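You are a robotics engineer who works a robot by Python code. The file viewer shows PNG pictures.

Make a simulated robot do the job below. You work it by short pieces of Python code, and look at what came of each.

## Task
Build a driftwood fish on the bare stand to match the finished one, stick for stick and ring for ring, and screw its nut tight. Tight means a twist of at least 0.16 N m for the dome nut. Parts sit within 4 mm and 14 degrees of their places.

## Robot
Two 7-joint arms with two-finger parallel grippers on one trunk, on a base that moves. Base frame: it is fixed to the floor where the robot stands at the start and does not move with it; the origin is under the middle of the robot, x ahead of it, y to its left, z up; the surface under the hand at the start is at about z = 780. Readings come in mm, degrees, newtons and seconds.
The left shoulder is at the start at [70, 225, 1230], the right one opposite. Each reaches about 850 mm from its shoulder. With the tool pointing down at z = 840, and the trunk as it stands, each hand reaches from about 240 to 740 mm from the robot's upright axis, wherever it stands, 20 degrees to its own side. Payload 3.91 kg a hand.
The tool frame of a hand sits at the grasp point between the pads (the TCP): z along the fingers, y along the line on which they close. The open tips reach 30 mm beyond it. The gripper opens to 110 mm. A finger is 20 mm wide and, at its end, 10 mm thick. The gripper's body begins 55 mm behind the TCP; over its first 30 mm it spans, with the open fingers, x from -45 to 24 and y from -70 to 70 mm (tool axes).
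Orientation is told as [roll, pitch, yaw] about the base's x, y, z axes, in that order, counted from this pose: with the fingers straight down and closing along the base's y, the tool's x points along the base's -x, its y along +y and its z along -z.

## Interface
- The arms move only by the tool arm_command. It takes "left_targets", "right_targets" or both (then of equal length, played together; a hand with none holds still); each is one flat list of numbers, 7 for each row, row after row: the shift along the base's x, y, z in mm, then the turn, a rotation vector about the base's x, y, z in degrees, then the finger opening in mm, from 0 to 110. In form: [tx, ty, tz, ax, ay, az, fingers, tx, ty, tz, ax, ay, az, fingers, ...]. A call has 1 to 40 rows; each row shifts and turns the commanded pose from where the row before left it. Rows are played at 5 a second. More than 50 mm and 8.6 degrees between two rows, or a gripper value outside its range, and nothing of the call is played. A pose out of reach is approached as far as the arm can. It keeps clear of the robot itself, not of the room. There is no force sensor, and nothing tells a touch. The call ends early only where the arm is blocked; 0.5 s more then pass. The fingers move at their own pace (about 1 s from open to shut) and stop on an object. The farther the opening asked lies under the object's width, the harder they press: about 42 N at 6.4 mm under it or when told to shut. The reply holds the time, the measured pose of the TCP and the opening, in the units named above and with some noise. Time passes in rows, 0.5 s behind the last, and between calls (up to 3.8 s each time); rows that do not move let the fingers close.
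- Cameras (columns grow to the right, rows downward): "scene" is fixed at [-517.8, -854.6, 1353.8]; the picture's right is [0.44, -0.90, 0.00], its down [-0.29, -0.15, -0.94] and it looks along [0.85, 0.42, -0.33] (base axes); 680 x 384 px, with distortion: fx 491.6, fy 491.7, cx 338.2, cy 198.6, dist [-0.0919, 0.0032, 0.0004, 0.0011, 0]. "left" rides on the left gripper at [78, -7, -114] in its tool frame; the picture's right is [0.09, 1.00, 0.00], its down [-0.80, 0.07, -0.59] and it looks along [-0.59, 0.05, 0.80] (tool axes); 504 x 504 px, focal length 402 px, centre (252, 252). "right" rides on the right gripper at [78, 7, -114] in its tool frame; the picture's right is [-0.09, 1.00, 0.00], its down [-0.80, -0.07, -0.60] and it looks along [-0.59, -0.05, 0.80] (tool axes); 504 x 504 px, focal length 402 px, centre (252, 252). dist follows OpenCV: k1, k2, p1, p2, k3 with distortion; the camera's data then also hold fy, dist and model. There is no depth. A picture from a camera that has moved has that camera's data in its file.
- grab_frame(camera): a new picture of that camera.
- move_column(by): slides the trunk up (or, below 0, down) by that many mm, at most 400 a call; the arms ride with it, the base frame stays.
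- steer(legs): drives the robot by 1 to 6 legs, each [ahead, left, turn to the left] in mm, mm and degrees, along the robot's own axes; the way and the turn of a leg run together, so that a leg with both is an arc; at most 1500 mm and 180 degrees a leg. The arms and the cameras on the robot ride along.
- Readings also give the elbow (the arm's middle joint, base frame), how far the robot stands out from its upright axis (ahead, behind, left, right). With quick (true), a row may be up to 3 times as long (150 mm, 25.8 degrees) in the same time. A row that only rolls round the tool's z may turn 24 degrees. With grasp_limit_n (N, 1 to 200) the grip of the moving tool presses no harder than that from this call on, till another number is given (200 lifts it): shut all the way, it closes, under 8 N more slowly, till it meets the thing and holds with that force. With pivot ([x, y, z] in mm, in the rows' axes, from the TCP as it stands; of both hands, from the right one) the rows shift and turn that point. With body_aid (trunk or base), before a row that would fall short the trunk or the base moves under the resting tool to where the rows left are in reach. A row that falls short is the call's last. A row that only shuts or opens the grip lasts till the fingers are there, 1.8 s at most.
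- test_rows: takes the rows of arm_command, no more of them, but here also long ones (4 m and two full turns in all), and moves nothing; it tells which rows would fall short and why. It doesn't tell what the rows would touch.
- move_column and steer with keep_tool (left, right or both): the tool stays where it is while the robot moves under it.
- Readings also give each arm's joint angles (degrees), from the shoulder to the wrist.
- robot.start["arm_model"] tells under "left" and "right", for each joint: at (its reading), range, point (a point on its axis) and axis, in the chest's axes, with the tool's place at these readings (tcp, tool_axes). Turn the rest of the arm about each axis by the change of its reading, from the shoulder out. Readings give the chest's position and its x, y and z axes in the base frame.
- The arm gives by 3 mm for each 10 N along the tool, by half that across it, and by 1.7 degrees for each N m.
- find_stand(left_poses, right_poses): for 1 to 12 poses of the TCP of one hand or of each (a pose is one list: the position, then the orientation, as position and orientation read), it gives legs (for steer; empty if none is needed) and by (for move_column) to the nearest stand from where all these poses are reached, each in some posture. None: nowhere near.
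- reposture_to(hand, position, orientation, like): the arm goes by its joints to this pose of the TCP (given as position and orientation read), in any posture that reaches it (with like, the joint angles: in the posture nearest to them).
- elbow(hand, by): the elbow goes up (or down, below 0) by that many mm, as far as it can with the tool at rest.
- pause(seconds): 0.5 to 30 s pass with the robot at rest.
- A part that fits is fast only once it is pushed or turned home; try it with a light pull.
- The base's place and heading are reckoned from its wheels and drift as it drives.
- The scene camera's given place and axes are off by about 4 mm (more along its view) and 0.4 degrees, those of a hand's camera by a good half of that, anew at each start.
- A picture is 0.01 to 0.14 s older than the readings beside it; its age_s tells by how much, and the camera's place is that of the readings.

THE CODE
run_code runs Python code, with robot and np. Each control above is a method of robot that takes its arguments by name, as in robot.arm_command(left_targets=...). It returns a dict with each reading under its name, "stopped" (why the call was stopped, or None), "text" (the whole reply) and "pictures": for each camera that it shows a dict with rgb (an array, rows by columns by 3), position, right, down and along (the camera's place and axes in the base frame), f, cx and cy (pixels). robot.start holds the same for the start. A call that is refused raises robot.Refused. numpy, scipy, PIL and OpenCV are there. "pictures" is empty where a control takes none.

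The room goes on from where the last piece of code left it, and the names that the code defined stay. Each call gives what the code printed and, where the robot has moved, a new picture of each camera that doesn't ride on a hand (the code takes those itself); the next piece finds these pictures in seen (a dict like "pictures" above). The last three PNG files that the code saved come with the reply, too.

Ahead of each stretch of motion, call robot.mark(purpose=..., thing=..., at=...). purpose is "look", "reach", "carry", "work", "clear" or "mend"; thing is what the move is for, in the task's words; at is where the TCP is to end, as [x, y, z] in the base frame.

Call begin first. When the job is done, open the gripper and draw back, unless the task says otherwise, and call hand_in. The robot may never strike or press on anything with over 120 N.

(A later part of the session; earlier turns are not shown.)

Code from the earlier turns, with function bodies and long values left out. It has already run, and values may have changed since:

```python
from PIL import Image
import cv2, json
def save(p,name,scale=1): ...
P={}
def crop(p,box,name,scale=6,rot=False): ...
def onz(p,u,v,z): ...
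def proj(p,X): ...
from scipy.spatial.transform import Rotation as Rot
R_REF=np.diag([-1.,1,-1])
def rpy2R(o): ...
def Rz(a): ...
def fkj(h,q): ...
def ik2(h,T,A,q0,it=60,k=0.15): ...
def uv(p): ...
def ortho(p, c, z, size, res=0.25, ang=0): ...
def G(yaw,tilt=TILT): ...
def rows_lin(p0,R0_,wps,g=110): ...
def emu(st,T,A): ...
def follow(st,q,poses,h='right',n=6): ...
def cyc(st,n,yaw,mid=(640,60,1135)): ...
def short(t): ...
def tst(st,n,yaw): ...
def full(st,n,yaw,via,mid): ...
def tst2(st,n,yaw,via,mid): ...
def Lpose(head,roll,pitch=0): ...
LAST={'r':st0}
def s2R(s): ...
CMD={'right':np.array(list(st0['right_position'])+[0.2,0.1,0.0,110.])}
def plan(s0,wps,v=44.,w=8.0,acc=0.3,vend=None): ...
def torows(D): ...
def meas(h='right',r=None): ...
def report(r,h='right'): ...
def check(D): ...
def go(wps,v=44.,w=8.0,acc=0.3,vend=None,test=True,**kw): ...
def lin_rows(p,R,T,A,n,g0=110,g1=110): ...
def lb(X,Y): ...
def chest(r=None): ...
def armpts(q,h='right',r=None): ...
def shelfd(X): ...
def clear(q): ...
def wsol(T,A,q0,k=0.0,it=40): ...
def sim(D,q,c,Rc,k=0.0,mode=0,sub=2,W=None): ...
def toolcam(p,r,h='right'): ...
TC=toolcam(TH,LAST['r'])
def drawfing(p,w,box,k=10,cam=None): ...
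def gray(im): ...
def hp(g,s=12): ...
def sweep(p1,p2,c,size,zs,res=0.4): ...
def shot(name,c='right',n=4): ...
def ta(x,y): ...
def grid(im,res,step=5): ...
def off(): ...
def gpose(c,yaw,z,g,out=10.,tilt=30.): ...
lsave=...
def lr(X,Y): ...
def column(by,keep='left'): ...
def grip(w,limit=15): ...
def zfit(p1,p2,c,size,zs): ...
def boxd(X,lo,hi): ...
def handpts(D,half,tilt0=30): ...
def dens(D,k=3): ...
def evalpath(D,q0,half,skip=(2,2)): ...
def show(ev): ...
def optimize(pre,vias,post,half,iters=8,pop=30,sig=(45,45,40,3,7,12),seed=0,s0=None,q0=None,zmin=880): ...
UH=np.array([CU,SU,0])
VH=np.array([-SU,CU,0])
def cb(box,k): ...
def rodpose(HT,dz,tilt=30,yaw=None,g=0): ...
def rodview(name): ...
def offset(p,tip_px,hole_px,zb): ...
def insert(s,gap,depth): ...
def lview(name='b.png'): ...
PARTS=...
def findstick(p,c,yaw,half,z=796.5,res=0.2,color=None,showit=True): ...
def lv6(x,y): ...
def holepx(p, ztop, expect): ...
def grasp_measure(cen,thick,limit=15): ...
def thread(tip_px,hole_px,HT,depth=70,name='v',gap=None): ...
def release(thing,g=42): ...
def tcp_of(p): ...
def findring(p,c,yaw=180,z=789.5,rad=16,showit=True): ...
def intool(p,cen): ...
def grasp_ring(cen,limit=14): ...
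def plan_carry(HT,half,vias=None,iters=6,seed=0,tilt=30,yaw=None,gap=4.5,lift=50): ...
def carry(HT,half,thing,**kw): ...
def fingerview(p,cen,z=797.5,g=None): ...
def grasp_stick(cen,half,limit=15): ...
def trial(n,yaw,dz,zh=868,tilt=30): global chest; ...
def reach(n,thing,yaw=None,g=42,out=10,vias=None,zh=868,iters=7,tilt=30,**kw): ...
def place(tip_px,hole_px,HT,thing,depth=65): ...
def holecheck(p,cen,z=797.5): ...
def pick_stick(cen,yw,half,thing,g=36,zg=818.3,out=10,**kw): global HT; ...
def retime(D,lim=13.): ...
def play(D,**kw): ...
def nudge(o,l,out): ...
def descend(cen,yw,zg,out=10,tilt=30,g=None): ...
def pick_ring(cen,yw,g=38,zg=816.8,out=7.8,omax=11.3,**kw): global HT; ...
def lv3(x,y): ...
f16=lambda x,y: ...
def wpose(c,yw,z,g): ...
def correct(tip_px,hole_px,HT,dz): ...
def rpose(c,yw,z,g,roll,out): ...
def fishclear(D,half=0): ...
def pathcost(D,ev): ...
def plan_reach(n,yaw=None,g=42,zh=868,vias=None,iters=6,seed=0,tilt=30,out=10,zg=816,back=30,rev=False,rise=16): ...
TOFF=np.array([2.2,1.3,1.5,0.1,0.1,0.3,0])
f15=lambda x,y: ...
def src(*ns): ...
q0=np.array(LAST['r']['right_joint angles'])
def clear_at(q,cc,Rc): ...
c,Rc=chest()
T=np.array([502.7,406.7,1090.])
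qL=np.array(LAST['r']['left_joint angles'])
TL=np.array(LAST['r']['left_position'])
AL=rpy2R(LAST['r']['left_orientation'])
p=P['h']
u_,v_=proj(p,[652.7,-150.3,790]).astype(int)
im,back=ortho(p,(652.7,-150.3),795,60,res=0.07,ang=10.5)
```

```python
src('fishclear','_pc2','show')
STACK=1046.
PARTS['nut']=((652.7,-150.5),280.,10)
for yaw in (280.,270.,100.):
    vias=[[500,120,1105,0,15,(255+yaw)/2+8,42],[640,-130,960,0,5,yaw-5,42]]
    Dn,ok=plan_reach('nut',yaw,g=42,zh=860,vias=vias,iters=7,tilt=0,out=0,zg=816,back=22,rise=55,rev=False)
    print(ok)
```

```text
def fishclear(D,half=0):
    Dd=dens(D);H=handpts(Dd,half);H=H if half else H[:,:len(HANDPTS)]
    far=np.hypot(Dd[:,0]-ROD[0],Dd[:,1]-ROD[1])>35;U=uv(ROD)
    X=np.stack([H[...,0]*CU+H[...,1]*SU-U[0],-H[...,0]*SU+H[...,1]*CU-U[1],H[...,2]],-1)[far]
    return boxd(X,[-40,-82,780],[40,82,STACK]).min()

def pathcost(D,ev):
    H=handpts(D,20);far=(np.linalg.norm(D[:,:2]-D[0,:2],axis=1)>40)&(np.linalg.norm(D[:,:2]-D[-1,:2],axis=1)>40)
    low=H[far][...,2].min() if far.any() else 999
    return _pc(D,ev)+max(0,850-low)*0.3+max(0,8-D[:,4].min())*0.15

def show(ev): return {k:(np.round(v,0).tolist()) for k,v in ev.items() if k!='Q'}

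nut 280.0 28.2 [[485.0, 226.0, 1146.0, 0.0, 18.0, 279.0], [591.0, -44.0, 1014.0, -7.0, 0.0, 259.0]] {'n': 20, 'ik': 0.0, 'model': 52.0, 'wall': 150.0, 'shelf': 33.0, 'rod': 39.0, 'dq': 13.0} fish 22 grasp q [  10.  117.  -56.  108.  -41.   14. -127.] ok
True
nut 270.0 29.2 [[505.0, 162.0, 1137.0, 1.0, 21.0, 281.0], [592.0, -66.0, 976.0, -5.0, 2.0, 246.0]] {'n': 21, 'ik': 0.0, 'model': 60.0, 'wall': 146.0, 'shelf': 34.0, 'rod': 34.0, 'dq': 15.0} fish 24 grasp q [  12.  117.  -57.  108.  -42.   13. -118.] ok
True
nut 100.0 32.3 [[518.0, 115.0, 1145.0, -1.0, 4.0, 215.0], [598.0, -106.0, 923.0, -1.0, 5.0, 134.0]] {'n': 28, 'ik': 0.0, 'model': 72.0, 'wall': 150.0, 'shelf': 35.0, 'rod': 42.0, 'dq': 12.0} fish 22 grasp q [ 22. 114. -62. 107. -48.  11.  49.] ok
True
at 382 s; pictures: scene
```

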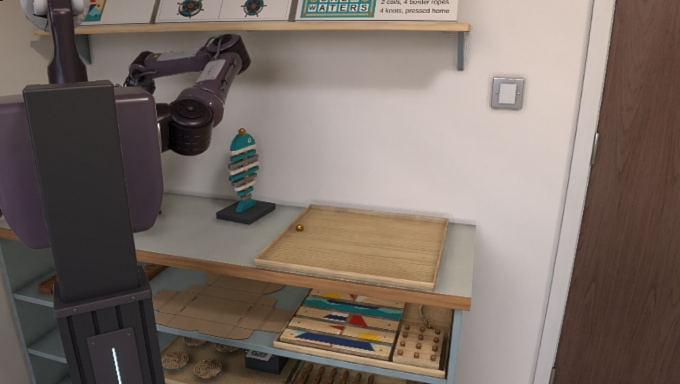

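```python
vias=[[485,226,1146,0,18,279,42],[591,-44,1014,-3,4,272,42]]
Dn,ok=plan_reach('nut',280.,g=42,zh=858,vias=vias,iters=5,tilt=0,out=0,zg=816,back=22,rise=55)
ev=evalpath(Dn,LAST['r']['right_joint angles'],0);print(show(ev));print(Dn.round(0))
```

```text
nut 280.0 28.5 [[485.0, 226.0, 1146.0, 0.0, 18.0, 279.0], [591.0, -44.0, 1014.0, -3.0, 4.0, 272.0]] {'n': 20, 'ik': 0.0, 'model': 49.0, 'wall': 150.0, 'shelf': 32.0, 'rod': 39.0, 'dq': 15.0} fish 22 grasp q [  11.  117.  -56.  108.  -42.   13. -127.] ok
{'n': 20, 'ik': 0.0, 'model': 49.0, 'left': 86.0, 'wall': 150.0, 'shelf': 32.0, 'rod': 39.0, 'mar': 0.0, 'mar5': 0.0, 'dq': 15.0, 'low': 815.0, 'qend': [25.0, 119.0, -59.0, 110.0, -53.0, 15.0, -131.0]}
[[ 502.  394. 1040.   -0.   30.  280.   42.]
 [ 503.  392. 1049.   -0.   30.  280.   42.]
 [ 505.  386. 1070.   -0.   30.  280.   42.]
 [ 506.  368. 1100.   -0.   30.  280.   42.]
 [ 500.  331. 1122.   -0.   27.  280.   42.]
 [ 492.  290. 1136.   -0.   23.  279.   42.]
 [ 486.  247. 1145.   -0.   20.  279.   42.]
 [ 486.  204. 1145.   -0.   17.  279.   42.]
 [ 495.  161. 1136.   -0.   14.  278.   42.]
 [ 508.  122. 1122.   -1.   12.  277.   42.]
 [ 524.   85. 1104.   -1.   10.  275.   42.]
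 [ 541.   50. 1084.   -2.    8.  274.   42.]
 [ 559.   17. 1062.   -2.    7.  273.   42.]
 [ 576.  -15. 1038.   -3.    5.  272.   42.]
 [ 592.  -47. 1012.   -3.    4.  272.   42.]
 [ 607.  -76.  982.   -3.    3.  273.   42.]
 [ 620. -101.  948.   -2.    2.  274.   42.]
 [ 633. -123.  913.   -1.    1.  276.   42.]
 [ 642. -139.  883.   -1.    0.  278.   42.]
 [ 648. -148.  864.   -0.    0.  279.   42.]
 [ 650. -152.  856.   -0.   -0.  280.   42.]]
at 382 s; pictures: scene
```

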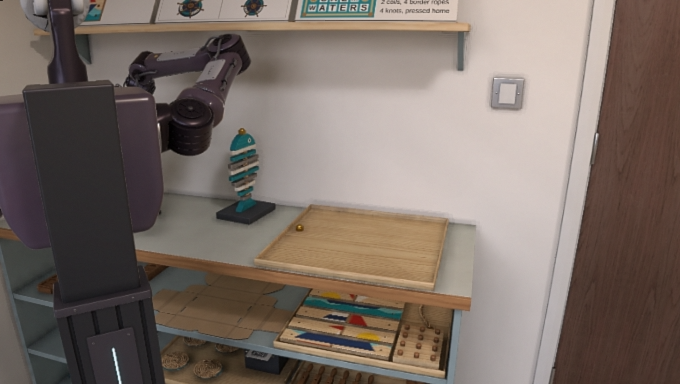

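```python
robot.mark(purpose='reach',thing='dome nut',at=[652.7,-150.5,817.])
play(Dn);p=shot('h');save(p,'a.png',2)
im,back=ortho(p,(652.7,-150.5),795,60,res=0.07,ang=100);Image.fromarray(grid(im,0.07)).save('b.png')
q=shot('lv','left');lsave(q,'c.png');print(tcp_of(p).round(1))
```

```text
t 387.1 stopped None | meas [ 652.5 -149.2  857.9   -0.3    0.2  279.6   42. ] | err [ 2.   2.6  1.4 -0.2  0.3 -0.1] | q [  20.  121.  -57.  111.  -49.   16. -128.] elbow [ 462. -293. 1297.] chest z 1160.6
[ 653.7 -148.8  858.6]
at 387 s; pictures: scene, a.png, b.png, c.png
```

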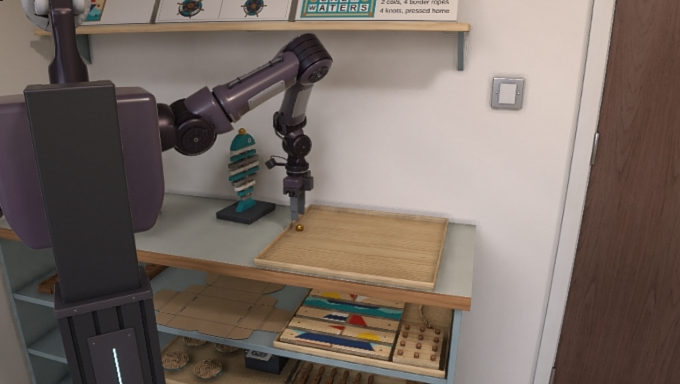

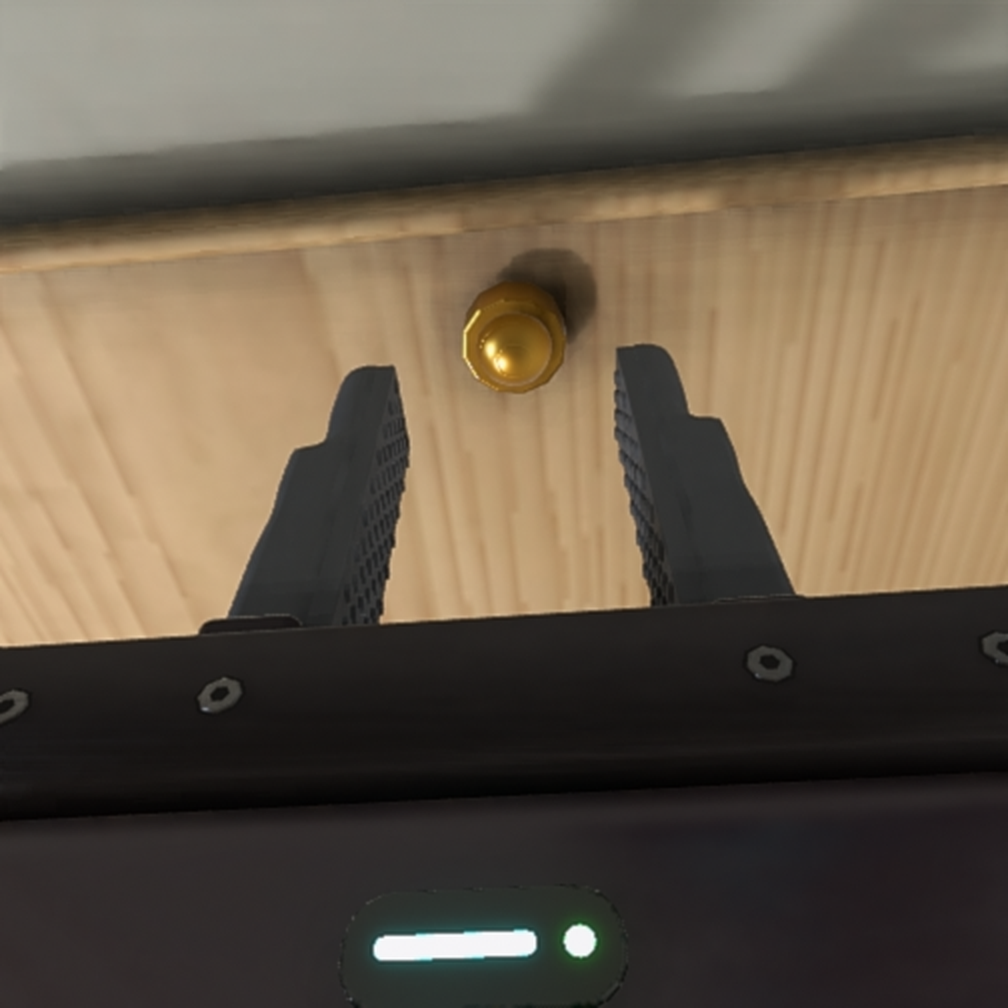

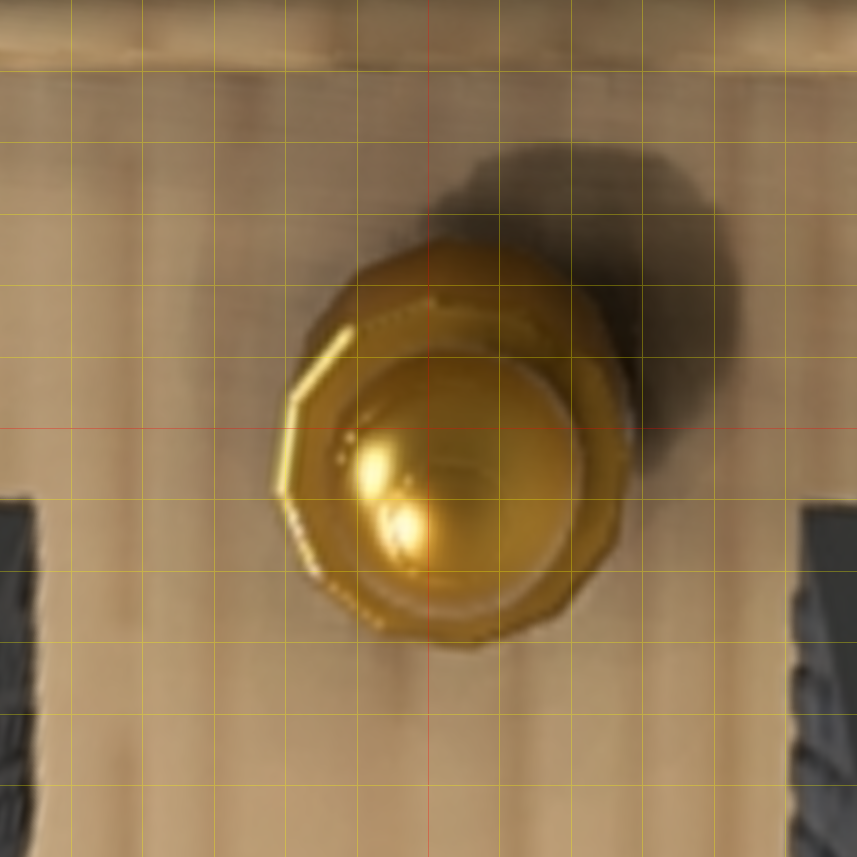

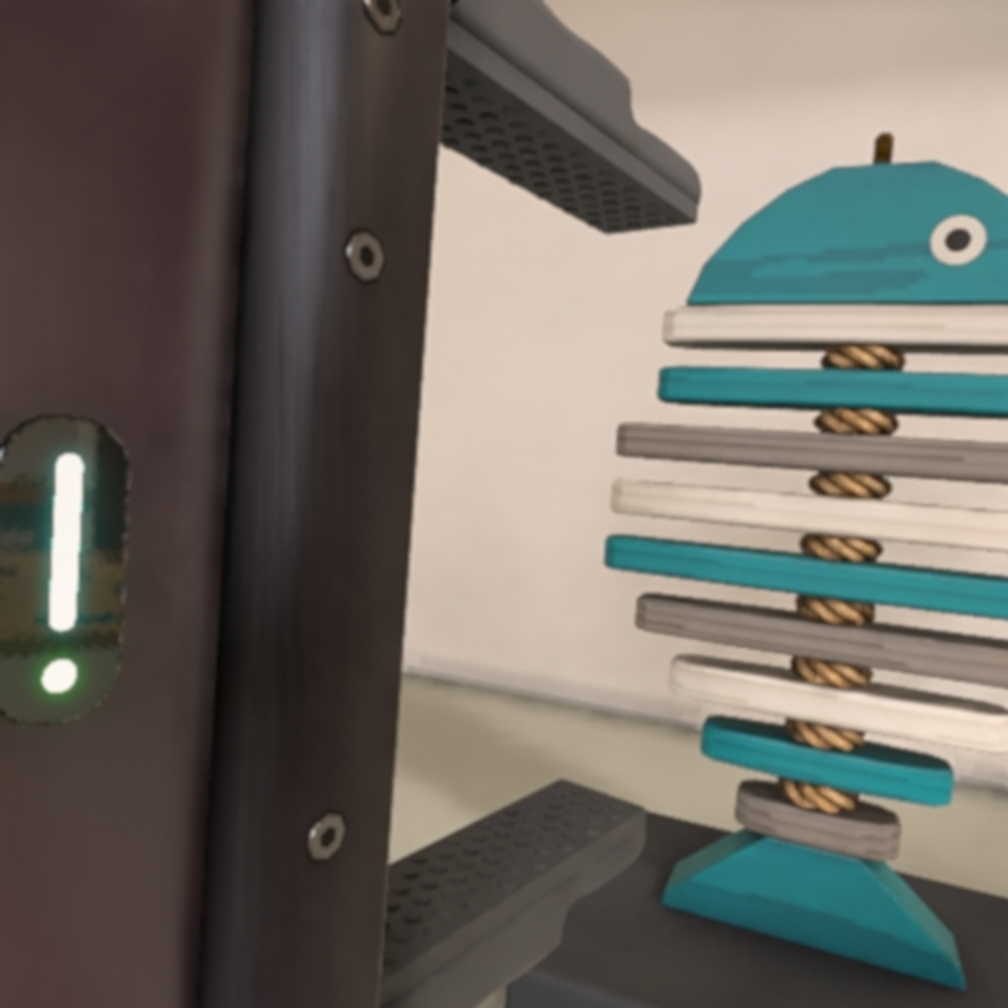

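```python
def toolR(p):
    Rcam=np.column_stack([p['right'],p['down'],p['along']]);Rt=np.column_stack([TC['right'],TC['down'],TC['along']]);return Rcam@np.linalg.inv(Rt)
def overlay(p,box,polys,name,k=8,rot=0):
    im=np.array(Image.fromarray(p['rgb'].astype(np.uint8)).crop(box).resize(((box[2]-box[0])*k,(box[3]-box[1])*k),Image.BICUBIC))
    for X,col in polys:
        uvp=np.array([(proj(p,x)+0.5-box[:2])*k-0.5 for x in X])
        cv2.polylines(im,[np.round(uvp*16).astype(np.int32)],True,col,1,cv2.LINE_AA,4)
    if rot: im=np.rot90(im,rot)
    Image.fromarray(im).save(name);return im
def ngon(c,z,R,phi,n=12): 
    a=np.radians(phi+np.arange(n)*360/n);return np.c_[c[0]+R*np.cos(a),c[1]+R*np.sin(a),np.full(n,z)]
def tips(p,w):
    R=toolR(p);T=tcp_of(p);out=[]
    for s in (-1,1):
        out.append((np.array([[10,s*w/2,30],[-10,s*w/2,30],[-10,s*w/2,0],[10,s*w/2,0]])@R.T+T,(0,255,0)))
    return out
p=P['h']
e1=np.array([np.cos(np.radians(100)),np.sin(np.radians(100))]);e2=np.array([e1[1],-e1[0]])
cn=np.array([652.7,-150.5])+1.85*e2-2.4*e1;print(cn)
overlay(p,(185,125,325,235),[(ngon(cn,796.8,12.4,4),(255,0,0)),(ngon(cn,785.3,12.4,4),(0,0,255))]+tips(p,42),'a.png',k=8)
print(Rot.from_matrix(toolR(p)@R_REF.T).as_euler('xyz',degrees=True), TC)
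```

```text
[ 654.93864997 -152.54228948]
[ -0.3155109    0.09729439 -80.33113085] {'position': array([  77.74389797,    6.63361135, -114.07327263]), 'right': array([-0.08929122,  0.99609223, -0.00106615]), 'down': array([-0.80142156, -0.07238559, -0.5938174 ]), 'along': array([-0.59149017, -0.05209472,  0.80466108]), 'f': 401.8, 'cx': 252.0, 'cy': 252.0}
at 387 s; pictures: a.png
```

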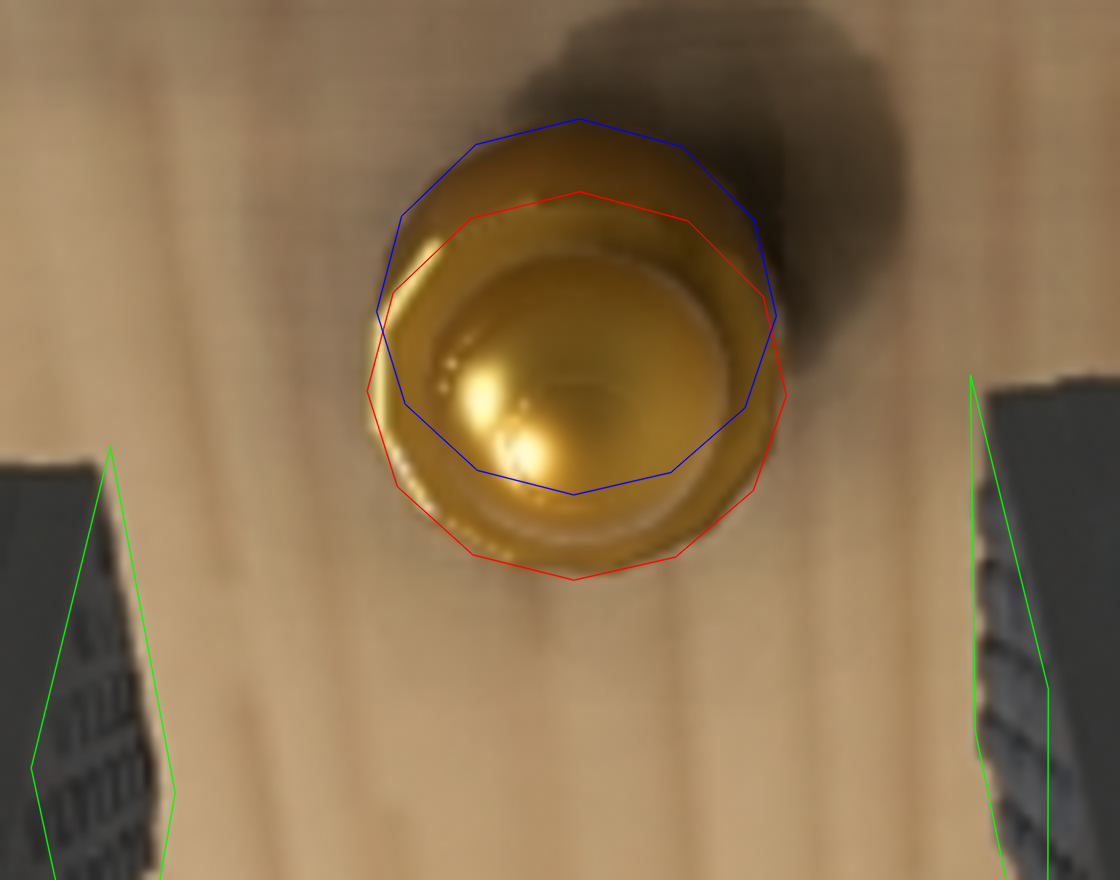

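```python
off=tcp_of(p)-CMD['right'][:3];print(off)
off=0.6*off+0.4*TOFF[:3]
tg=np.r_[np.r_[cn+[-0.2,0.3],818.0]-off,0.25,-0.1,273.3,42]
w=tg.copy();w[2]+=0.45*(CMD['right'][2]-tg[2])
D=plan(CMD['right'],[w,tg],v=20,acc=0.5,vend=0.25);print(check(D),len(D));play(D)
p=shot('g',n=6);print(tcp_of(p).round(2),Rot.from_matrix(toolR(p)@R_REF.T).as_euler('xyz',degrees=True).round(2))
overlay(p,(185,145,325,255),[(ngon(cn,796.8,12.4,17),(255,0,0)),(ngon(cn,785.3,12.4,17),(0,0,255))]+tips(p,42),'a.png',k=8)
```

```text
[3.1676792  3.03637918 2.14236499]
ok 6
t 388.4 stopped None | meas [ 655.2 -151.8  816.4    0.     0.2  273.9   42. ] | err [ 3.2  2.8  0.3 -0.2  0.3  0.6] | q [  19.  116.  -60.  108.  -46.   12. -124.] elbow [ 481. -294. 1273.] chest z 1160.6
[ 655.38 -152.11  816.69] [  0.02   0.25 -86.25]
at 388 s; pictures: scene, a.png
```

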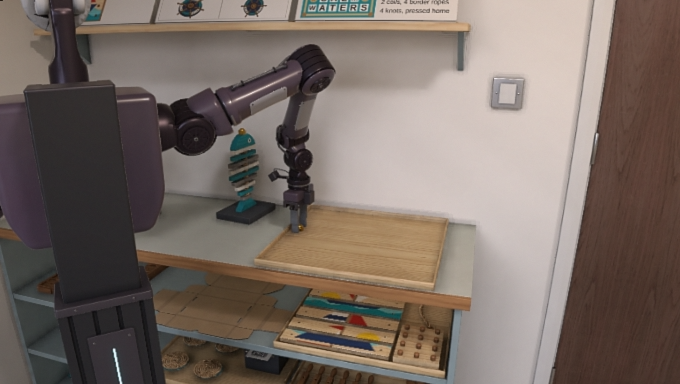

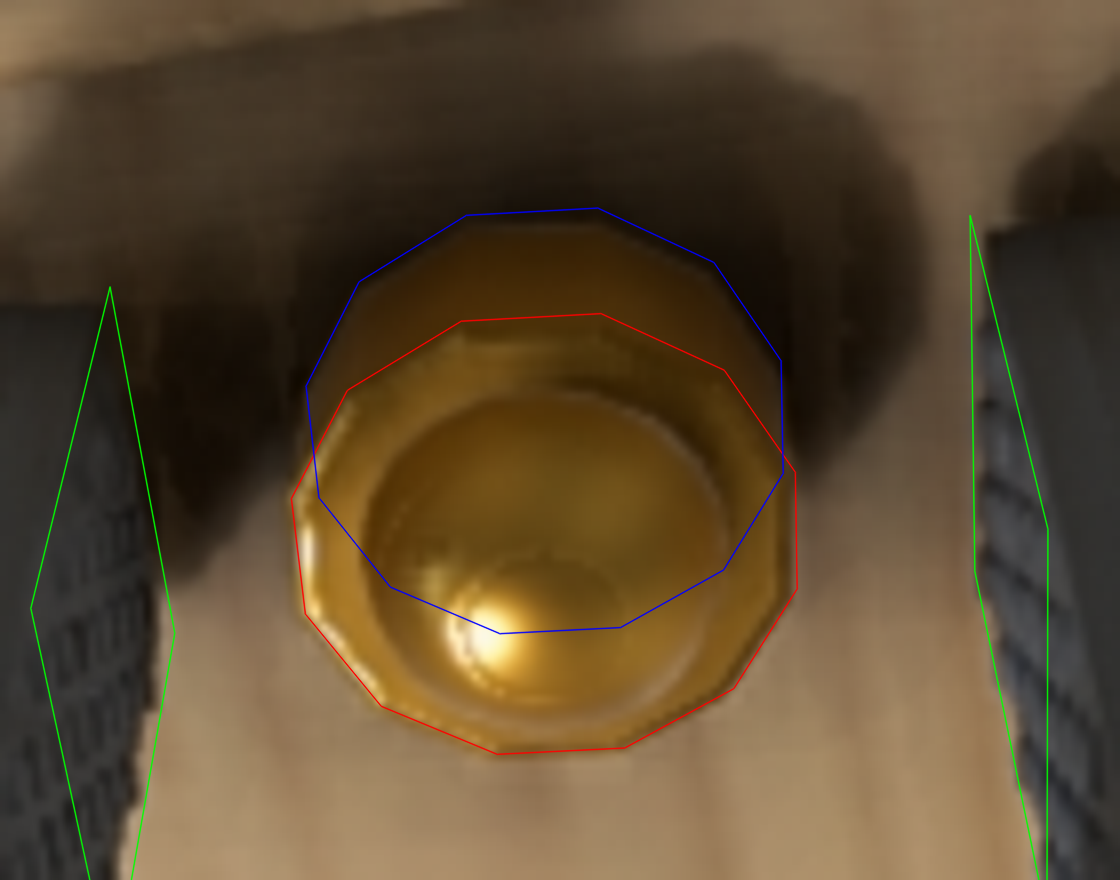

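```python
r=grip(0,15)
p=shot('c',n=6);w=r['right_gripper_width'];print(w,tcp_of(p).round(2))
def intoolpoly(p,x,y,z,R=12.4,phi=15):
    a=np.radians(phi+np.arange(12)*30);return np.c_[x+R*np.cos(a),y+R*np.sin(a),np.full(12,z)]@toolR(p).T+tcp_of(p)
overlay(p,(185,145,325,255),[(intoolpoly(p,0,0,19.9),(255,0,0)),(intoolpoly(p,0,0,31.4),(0,0,255))]+tips(p,w),'a.png',k=8)
```

```text
t 390.9 stopped None | meas [ 654.8 -152.1  816.2    0.     0.1  273.4   23.5] | err [ 2.8  2.5  0.1 -0.2  0.2  0.1] | q [  18.  116.  -60.  108.  -46.   12. -123.] elbow [ 481. -292. 1273.] chest z 1160.6
23.5 [ 654.73 -152.31  817.57]
at 391 s; pictures: scene, a.png
```

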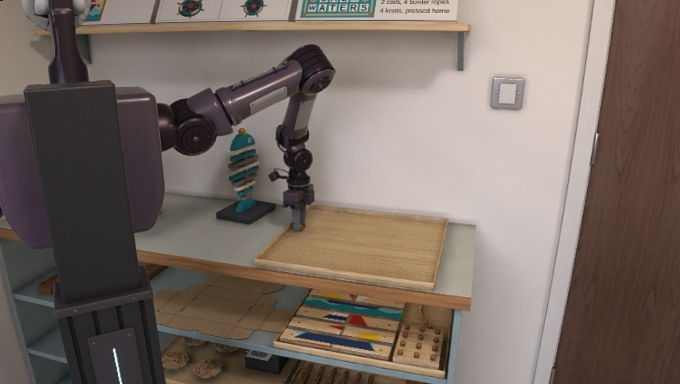

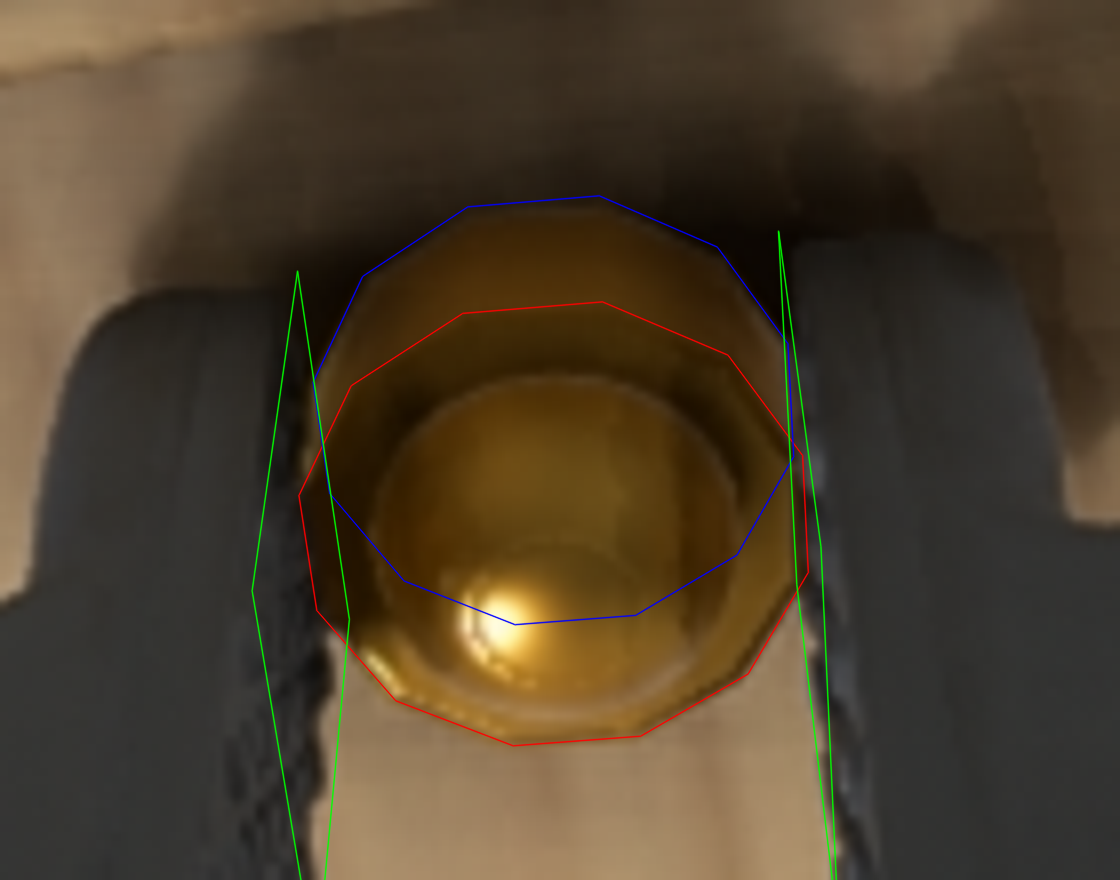

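```python
import re
def base_after(legs):
    x,y,h=LAST['r']['robot x, y, heading']
    for a,l,t in np.reshape(legs,(-1,3)):
        n=50
        for i in range(n):
            hh=np.radians(h+t*(i+.5)/n);x+=(a*np.cos(hh)-l*np.sin(hh))/n;y+=(a*np.sin(hh)+l*np.cos(hh))/n
        h+=t
    return uv([x,y]).round(),round(h,1)
for v_ in (420,520,620):
    pos=567*UH+v_*VH+[0,0,1090]
    r=robot.find_stand(right_poses=[[float(x) for x in pos]+[0,0,-80]]);print(v_,r['text'][:300]); 
    if r.get('legs'): print(base_after(r['legs']))
print(uv(LAST['r']['robot x, y, heading']),LAST['r']['stands out'])
save(P['left0'],'a.png',1);save(P['l1'],'b.png',2);save(P['scene0'],'c.png',2)
```

```text
420 legs: [[75.0, 75.0, 0.0], [0.0, 0.0, 15.0]]
by: 0.0
(array([38., 60.]), np.float64(69.9))
520 legs: [[75.0, 75.0, 0.0], [0.0, 0.0, 30.0]]
by: 100.0
(array([38., 60.]), np.float64(84.9))
620 legs: [[75.0, 75.0, 0.0], [0.0, 0.0, 60.0]]
by: 100.0
(array([38., 60.]), np.float64(114.9))
[ 37.08842279 -45.72448901] [576.0, 265.0, 521.0, 622.0]
at 391 s; pictures: scene, a.png, b.png, c.png
```

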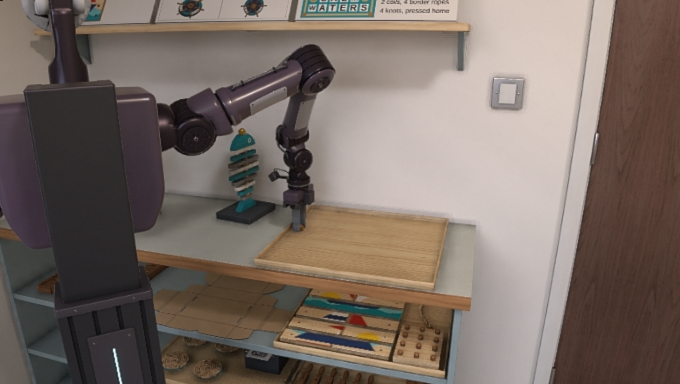

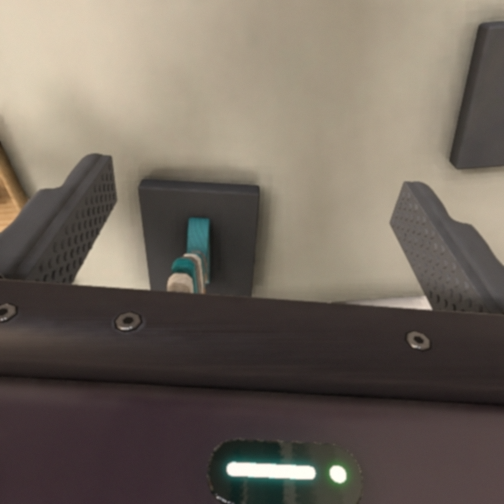

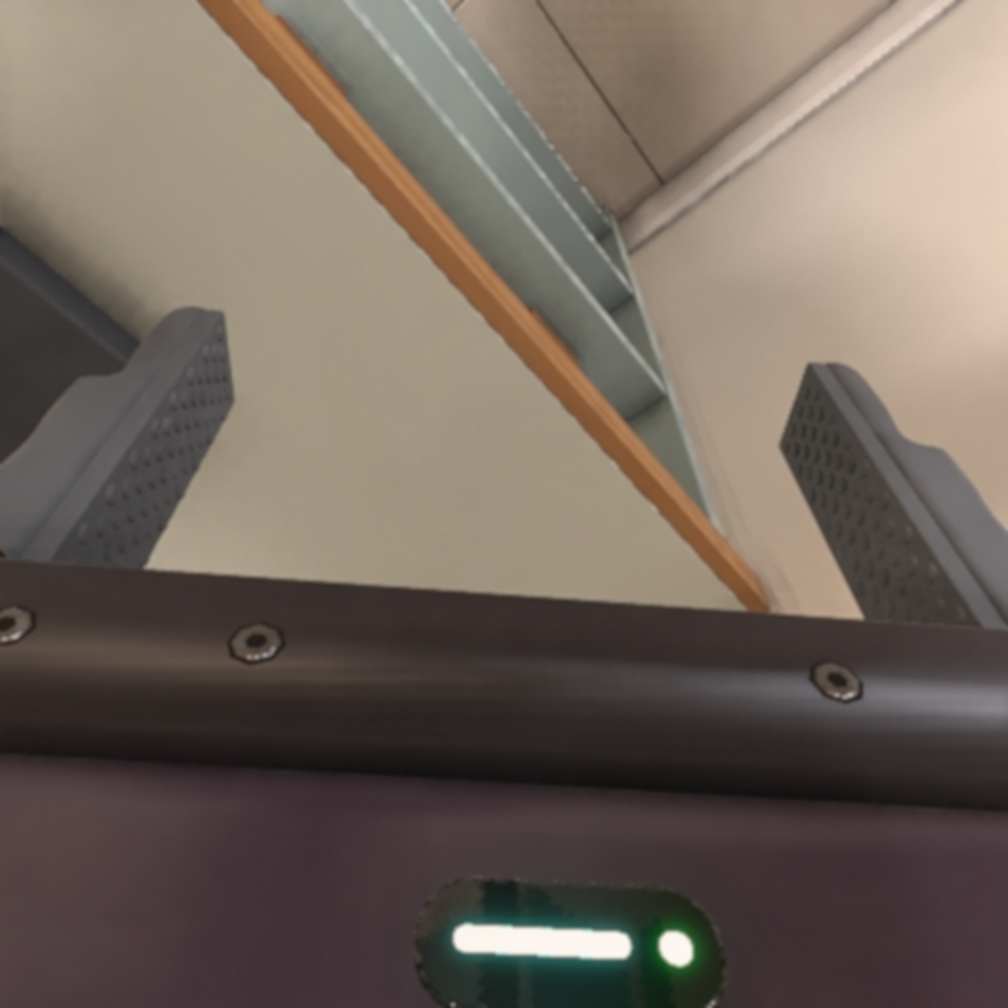

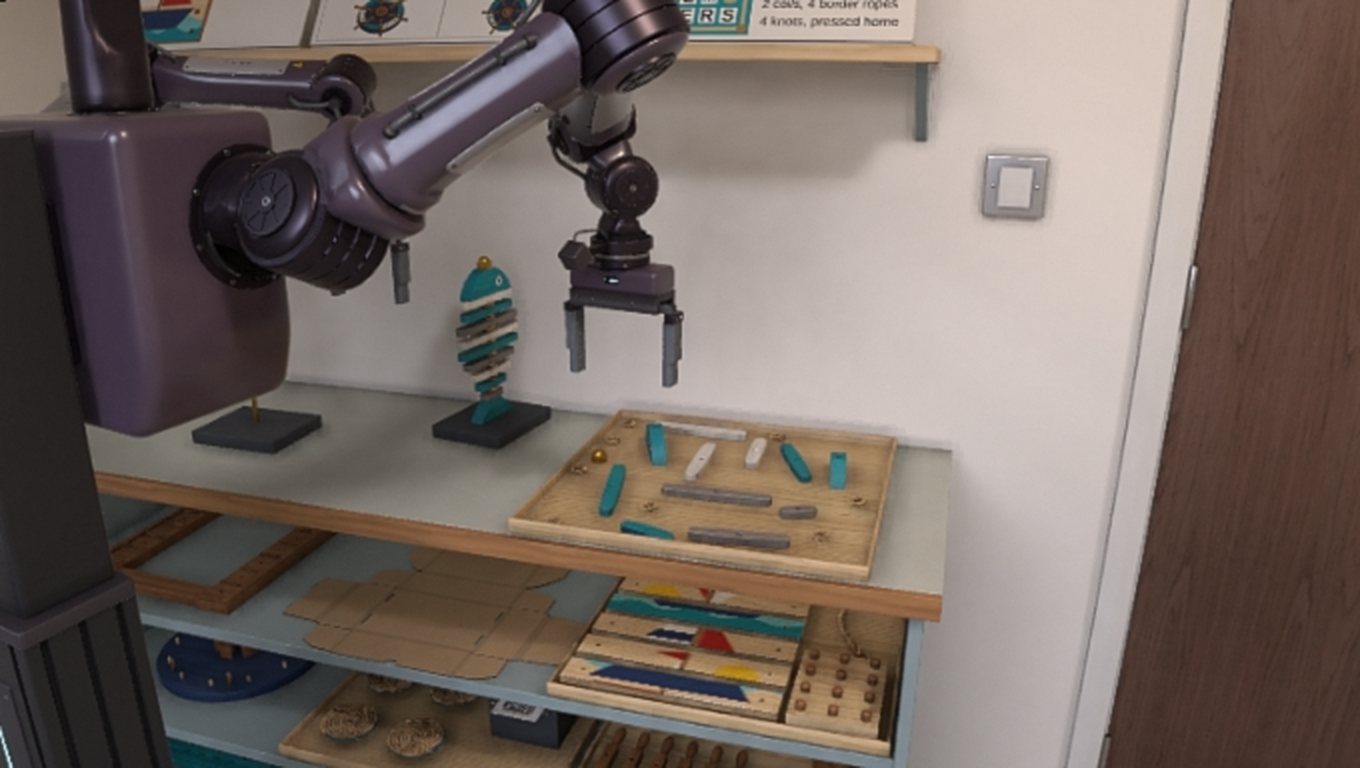

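```python
print('table corner',uv(onz(P['l1'],385,303,780)).round(),'skirting',uv(onz(P['l1'],312,110,0)).round(),uv(onz(P['l1'],450,0,0)).round())
from scipy.optimize import fsolve
DTH=15.;DV=200.
x0,y0,h0=LAST['r']['robot x, y, heading']
def disp(a,l,t,n=60):
    hh=np.radians(h0+t*(np.arange(n)+.5)/n);return np.array([(a*np.cos(hh)-l*np.sin(hh)).mean(),(a*np.sin(hh)+l*np.cos(hh)).mean()])
leg=fsolve(lambda z:disp(z[0],z[1],DTH)-DV*VH[:2],[150,130]);print('leg',leg)
B0=np.array([x0,y0,0]);B1=B0+DV*VH
post=535*UH+280*VH+[0,0,1108]
pre_=B0+Rz(-DTH)@(post-B1);print(pre_,uv(pre_))
s=CMD['right'].copy();end=np.r_[pre_-[2,1.5,1.5],0.25,-0.1,280-DTH,0]
via=np.r_[uv(s)[0]*UH-25*UH+(uv(s)[1]+55)*VH+[0,0,990],0.25,-0.1,269,0]
Dc=plan(s,[s+[0,0,50,0,0,0,0],via,end]);ev=evalpath(Dc,LAST['r']['right_joint angles'],0);print(show(ev),check(Dc));print(ev['Q'].round());print([round(clear(q)) for q in ev['Q']]);print(Dc.round())
```

```text
table corner [355. 708.] skirting [352. 709.] [-57. 712.]
leg [157.83724328 123.76020741]
[ 551.04091171   48.07123027 1108.        ] [550.57396662 -53.15295704]
{'n': 13, 'ik': 0.0, 'model': 58.0, 'left': 309.0, 'wall': 147.0, 'shelf': 32.0, 'rod': 312.0, 'mar': 6.0, 'mar5': 13.0, 'dq': 9.0, 'low': 775.0, 'qend': [7.0, 141.0, 5.0, 120.0, -70.0, 49.0, -82.0]} ok
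[[  18.  116.  -60.  108.  -46.   12. -123.]
 [  18.  116.  -59.  108.  -46.   13. -123.]
 [  19.  119.  -58.  109.  -47.   14. -123.]
 [  20.  123.  -56.  111.  -49.   18. -122.]
 [  21.  128.  -53.  114.  -52.   21. -120.]
 [  23.  131.  -48.  117.  -56.   25. -116.]
 [  24.  134.  -41.  120.  -60.   29. -111.]
 [  24.  136.  -34.  122.  -64.   33. -107.]
 [  22.  137.  -25.  123.  -67.   37. -102.]
 [  19.  137.  -16.  123.  -70.   41.  -96.]
 [  15.  138.   -7.  122.  -71.   44.  -90.]
 [  11.  139.   -0.  121.  -71.   47.  -86.]
 [   8.  140.    4.  120.  -70.   48.  -83.]
 [   7.  141.    5.  120.  -70.   49.  -82.]]
[137, 137, 134, 124, 109, 94, 77, 58, 48, 45, 40, 35, 33, 32]
[[ 652. -155.  816.    0.   -0.  273.    0.]
 [ 652. -155.  823.    0.   -0.  273.    0.]
 [ 652. -155.  842.    0.   -0.  273.    0.]
 [ 652. -154.  872.    0.   -0.  273.    0.]
 [ 646. -147.  910.    0.   -0.  272.    0.]
 [ 635. -131.  946.    0.   -0.  271.    0.]
 [ 621. -112.  980.    0.   -0.  269.    0.]
 [ 608.  -89. 1011.    0.   -0.  268.    0.]
 [ 595.  -62. 1039.    0.   -0.  267.    0.]
 [ 582.  -32. 1064.    0.   -0.  266.    0.]
 [ 568.   -1. 1084.    0.   -0.  266.    0.]
 [ 558.   24. 1097.    0.   -0.  265.    0.]
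 [ 552.   40. 1104.    0.   -0.  265.    0.]
 [ 549.   47. 1106.    0.   -0.  265.    0.]]
at 391 s; pictures: scene
```

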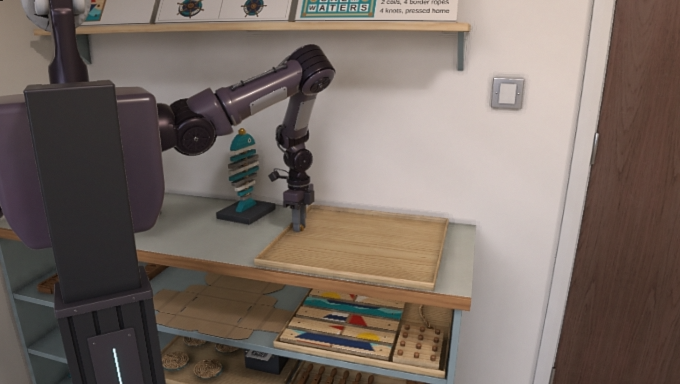

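```python
c,Rc=chest();qr=ev['qend'];qL=np.array(LAST['r']['left_joint angles']);TL=np.array(LAST['r']['left_position']);AL=rpy2R(LAST['r']['left_orientation'])
for dth in (15,20,25,30):
  for dv in (100,130,160):
    ql=qL.copy();vm=0
    for f in np.linspace(0,1,11)[1:]:
        R2=Rz(dth*f)@Rc;cc=B0+dv*f*VH+Rz(dth*f)@(c-B0)
        ql,el,ml=ik2('left',R2.T@(TL-cc),R2.T@AL,ql,it=8,k=0.0);pl=fkj('left',ql)[3]@R2.T+cc;vm=max(vm,uv(pl[3])[1])
    q,e,m=ik2('right',R2.T@(T-cc),R2.T@G(280,0),qr,it=60,k=0.05)
    cl,p=clear_at(q,cc,R2)
    print(dth,dv,'e %.1f m %.0f'%(e,m),q.round(),'elb',uv(p[3]).round(),p[3][2].round(),'clear',round(cl),'| left e %.1f m %.0f'%(el,ml),ql.round(),uv(pl[3]).round(),round(vm),pl[3][2].round())
```

```text
15 100 e 0.0 m 1 [-25. 146.  24.  95. -69.  48. -81.] elb [466.  23.] 1384.0 clear 30 | left e 0.0 m 16 [  67.   27. -106.  101.   22.    2.  156.] [-94. 506.] 506 1048.0
15 130 e 0.0 m 3 [-19. 144.  20. 100. -68.  47. -81.] elb [463.  25.] 1388.0 clear 30 | left e 0.0 m 19 [  66.   25. -107.  103.   23.   -2.  153.] [-86. 532.] 532 1041.0
15 160 e 0.0 m 6 [-13. 141.  15. 105. -69.  46. -82.] elb [460.  27.] 1389.0 clear 29 | left e 0.0 m 22 [  64.   23. -107.  105.   24.   -5.  150.] [-78. 557.] 557 1033.0
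20 100 e 0.0 m 4 [-17. 143.  16.  99. -69.  47. -80.] elb [468.  23.] 1387.0 clear 29 | left e 0.0 m 15 [  67.   21. -106.   96.   20.    4.  157.] [-100.  489.] 489 1046.0
20 130 e 0.0 m 6 [-11. 141.  11. 104. -69.  46. -81.] elb [466.  25.] 1388.0 clear 29 | left e 0.0 m 18 [  66.   19. -107.   99.   21.    0.  154.] [-94. 515.] 515 1039.0
20 160 e 0.0 m 8 [ -4. 139.   6. 109. -70.  46. -83.] elb [462.  27.] 1387.0 clear 29 | left e 0.0 m 20 [  65.   17. -107.  102.   22.   -3.  152.] [-87. 540.] 540 1031.0
25 100 e 0.0 m 7 [ -9. 140.   7. 103. -70.  46. -81.] elb [470.  23.] 1387.0 clear 29 | left e 0.0 m 14 [  68.   14. -106.   92.   18.    7.  158.] [-106.  471.] 471 1043.0
25 130 e 0.0 m 8 [ -2. 139.   2. 108. -70.  45. -82.] elb [467.  25.] 1386.0 clear 29 | left e 0.0 m 17 [  66.   13. -107.   95.   19.    3.  155.] [-101.  498.] 498 1037.0
25 160 e 0.0 m 9 [  5. 138.  -4. 112. -71.  45. -84.] elb [460.  28.] 1385.0 clear 29 | left e 0.0 m 19 [  65.   12. -107.   98.   20.   -1.  153.] [-95. 523.] 523 1030.0
30 100 e 0.0 m 8 [  0. 139.  -3. 106. -70.  45. -82.] elb [470.  24.] 1385.0 clear 29 | left e 0.0 m 13 [  68.    8. -106.   88.   17.    9.  159.] [-110.  453.] 460 1041.0
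30 130 e 0.0 m 9 [  7. 138.  -8. 111. -71.  45. -84.] elb [464.  26.] 1384.0 clear 29 | left e 0.0 m 16 [  66.    8. -107.   91.   17.    5.  156.] [-107.  479.] 479 1036.0
30 160 e 0.0 m 8 [ 15. 139. -14. 114. -72.  45. -86.] elb [456.  30.] 1381.0 clear 28 | left e 0.0 m 18 [  65.    6. -108.   94.   18.    1.  154.] [-102.  505.] 505 1029.0
at 391 s; pictures: none, as the robot has not moved
```

```python
DTH=20.;DV=150.
leg=fsolve(lambda z:disp(z[0],z[1],DTH)-DV*VH[:2],[150,130]);print('leg',leg)
B1=B0+DV*VH
def back_(X,f=1.): return B0+Rz(-DTH*f)@(np.array(X)-(B0+DV*f*VH))
post=520*UH+280*VH+[0,0,1102]
pre_=back_(post);print(pre_,uv(pre_))
# left arm, emulated
rows=[];prev=TL
for f in np.linspace(0,1,11)[1:]:
    X=back_(TL,f);rows+=list(X-prev)+[0,0,-DTH/10,110];prev=X
print('left:',robot.test_rows(left_targets=[float(x) for x in rows])['text'][:400])
s=CMD['right'].copy();end=np.r_[pre_-[2,1.5,1.5],0.25,-0.1,280-DTH,0]
via=np.r_[uv(s)[0]*UH-27*UH+(uv(s)[1]+50)*VH+[0,0,990],0.25,-0.1,267,0]
Dc=plan(s,[s+[0,0,50,0,0,0,0],via,end]);ev=evalpath(Dc,LAST['r']['right_joint angles'],0);print(show(ev),check(Dc));print([round(clear(q)) for q in ev['Q']])
s1=np.r_[back_([502.7,406.7,1095]),0,0,260,0];s2=s1-[0,0,18,0,0,0,0]
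S=np.array([s1,s2]+[s2-[0,0,0,0,0,a,0] for a in np.linspace(0,240,7)[1:]]+[s2-[0,0,0,0,0,a,0] for a in np.linspace(240,-80,9)[1:]])
print('right:',robot.test_rows(right_targets=torows(np.vstack([Dc,S])))['text'][:400])
```

```text
leg [122.58636061  87.7632143 ]
[ 550.09164163   55.41113369 1102.        ] [550.9781833  -45.76297025]
left: every row is in reach
{'n': 13, 'ik': 0.0, 'model': 57.0, 'left': 299.0, 'wall': 147.0, 'shelf': 36.0, 'rod': 306.0, 'mar': 7.0, 'mar5': 13.0, 'dq': 10.0, 'low': 775.0, 'qend': [5.0, 140.0, 7.0, 120.0, -70.0, 48.0, -76.0]} ok
[137, 137, 134, 123, 109, 93, 76, 58, 50, 47, 42, 39, 37, 36]
right: every row is in reach
at 391 s; pictures: scene
```

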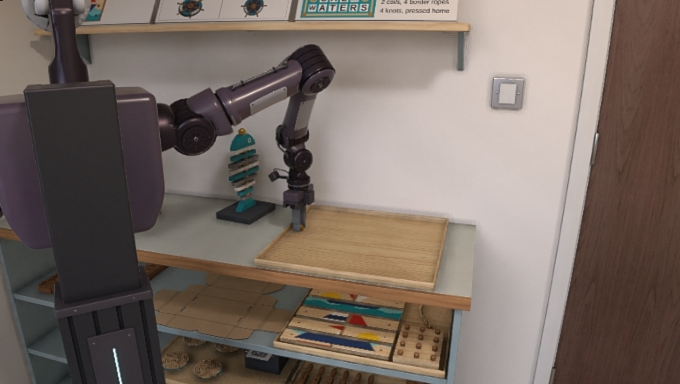

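```python
robot.mark(purpose='carry',thing='dome nut onto the rod',at=[502.7,406.7,1088.])
play(Dc);print('clear',clear(LAST['r']['right_joint angles']))
p=shot('n1',n=6);print(tcp_of(p).round(2));w=LAST['r']['right_gripper_width']
overlay(p,(185,145,325,255),[(intoolpoly(p,0,0,19.9),(255,0,0)),(intoolpoly(p,0,0,31.4),(0,0,255))]+tips(p,w),'a.png',k=8)
save(p,'b.png',2);q=shot('Lpre','left',n=8)
```

```text
t 394.0 stopped None | meas [ 550.1   55.3 1101.1   -0.2    0.   260.5   23.5] | err [ 2.   1.4  0.6 -0.4  0.1  0.5] | q [  6. 138.   7. 120. -72.  48. -77.] elbow [ 429. -227. 1387.] chest z 1159.9
clear 34.39467221237342
[ 550.12   55.13 1100.1 ]
at 394 s; pictures: scene, a.png, b.png
```

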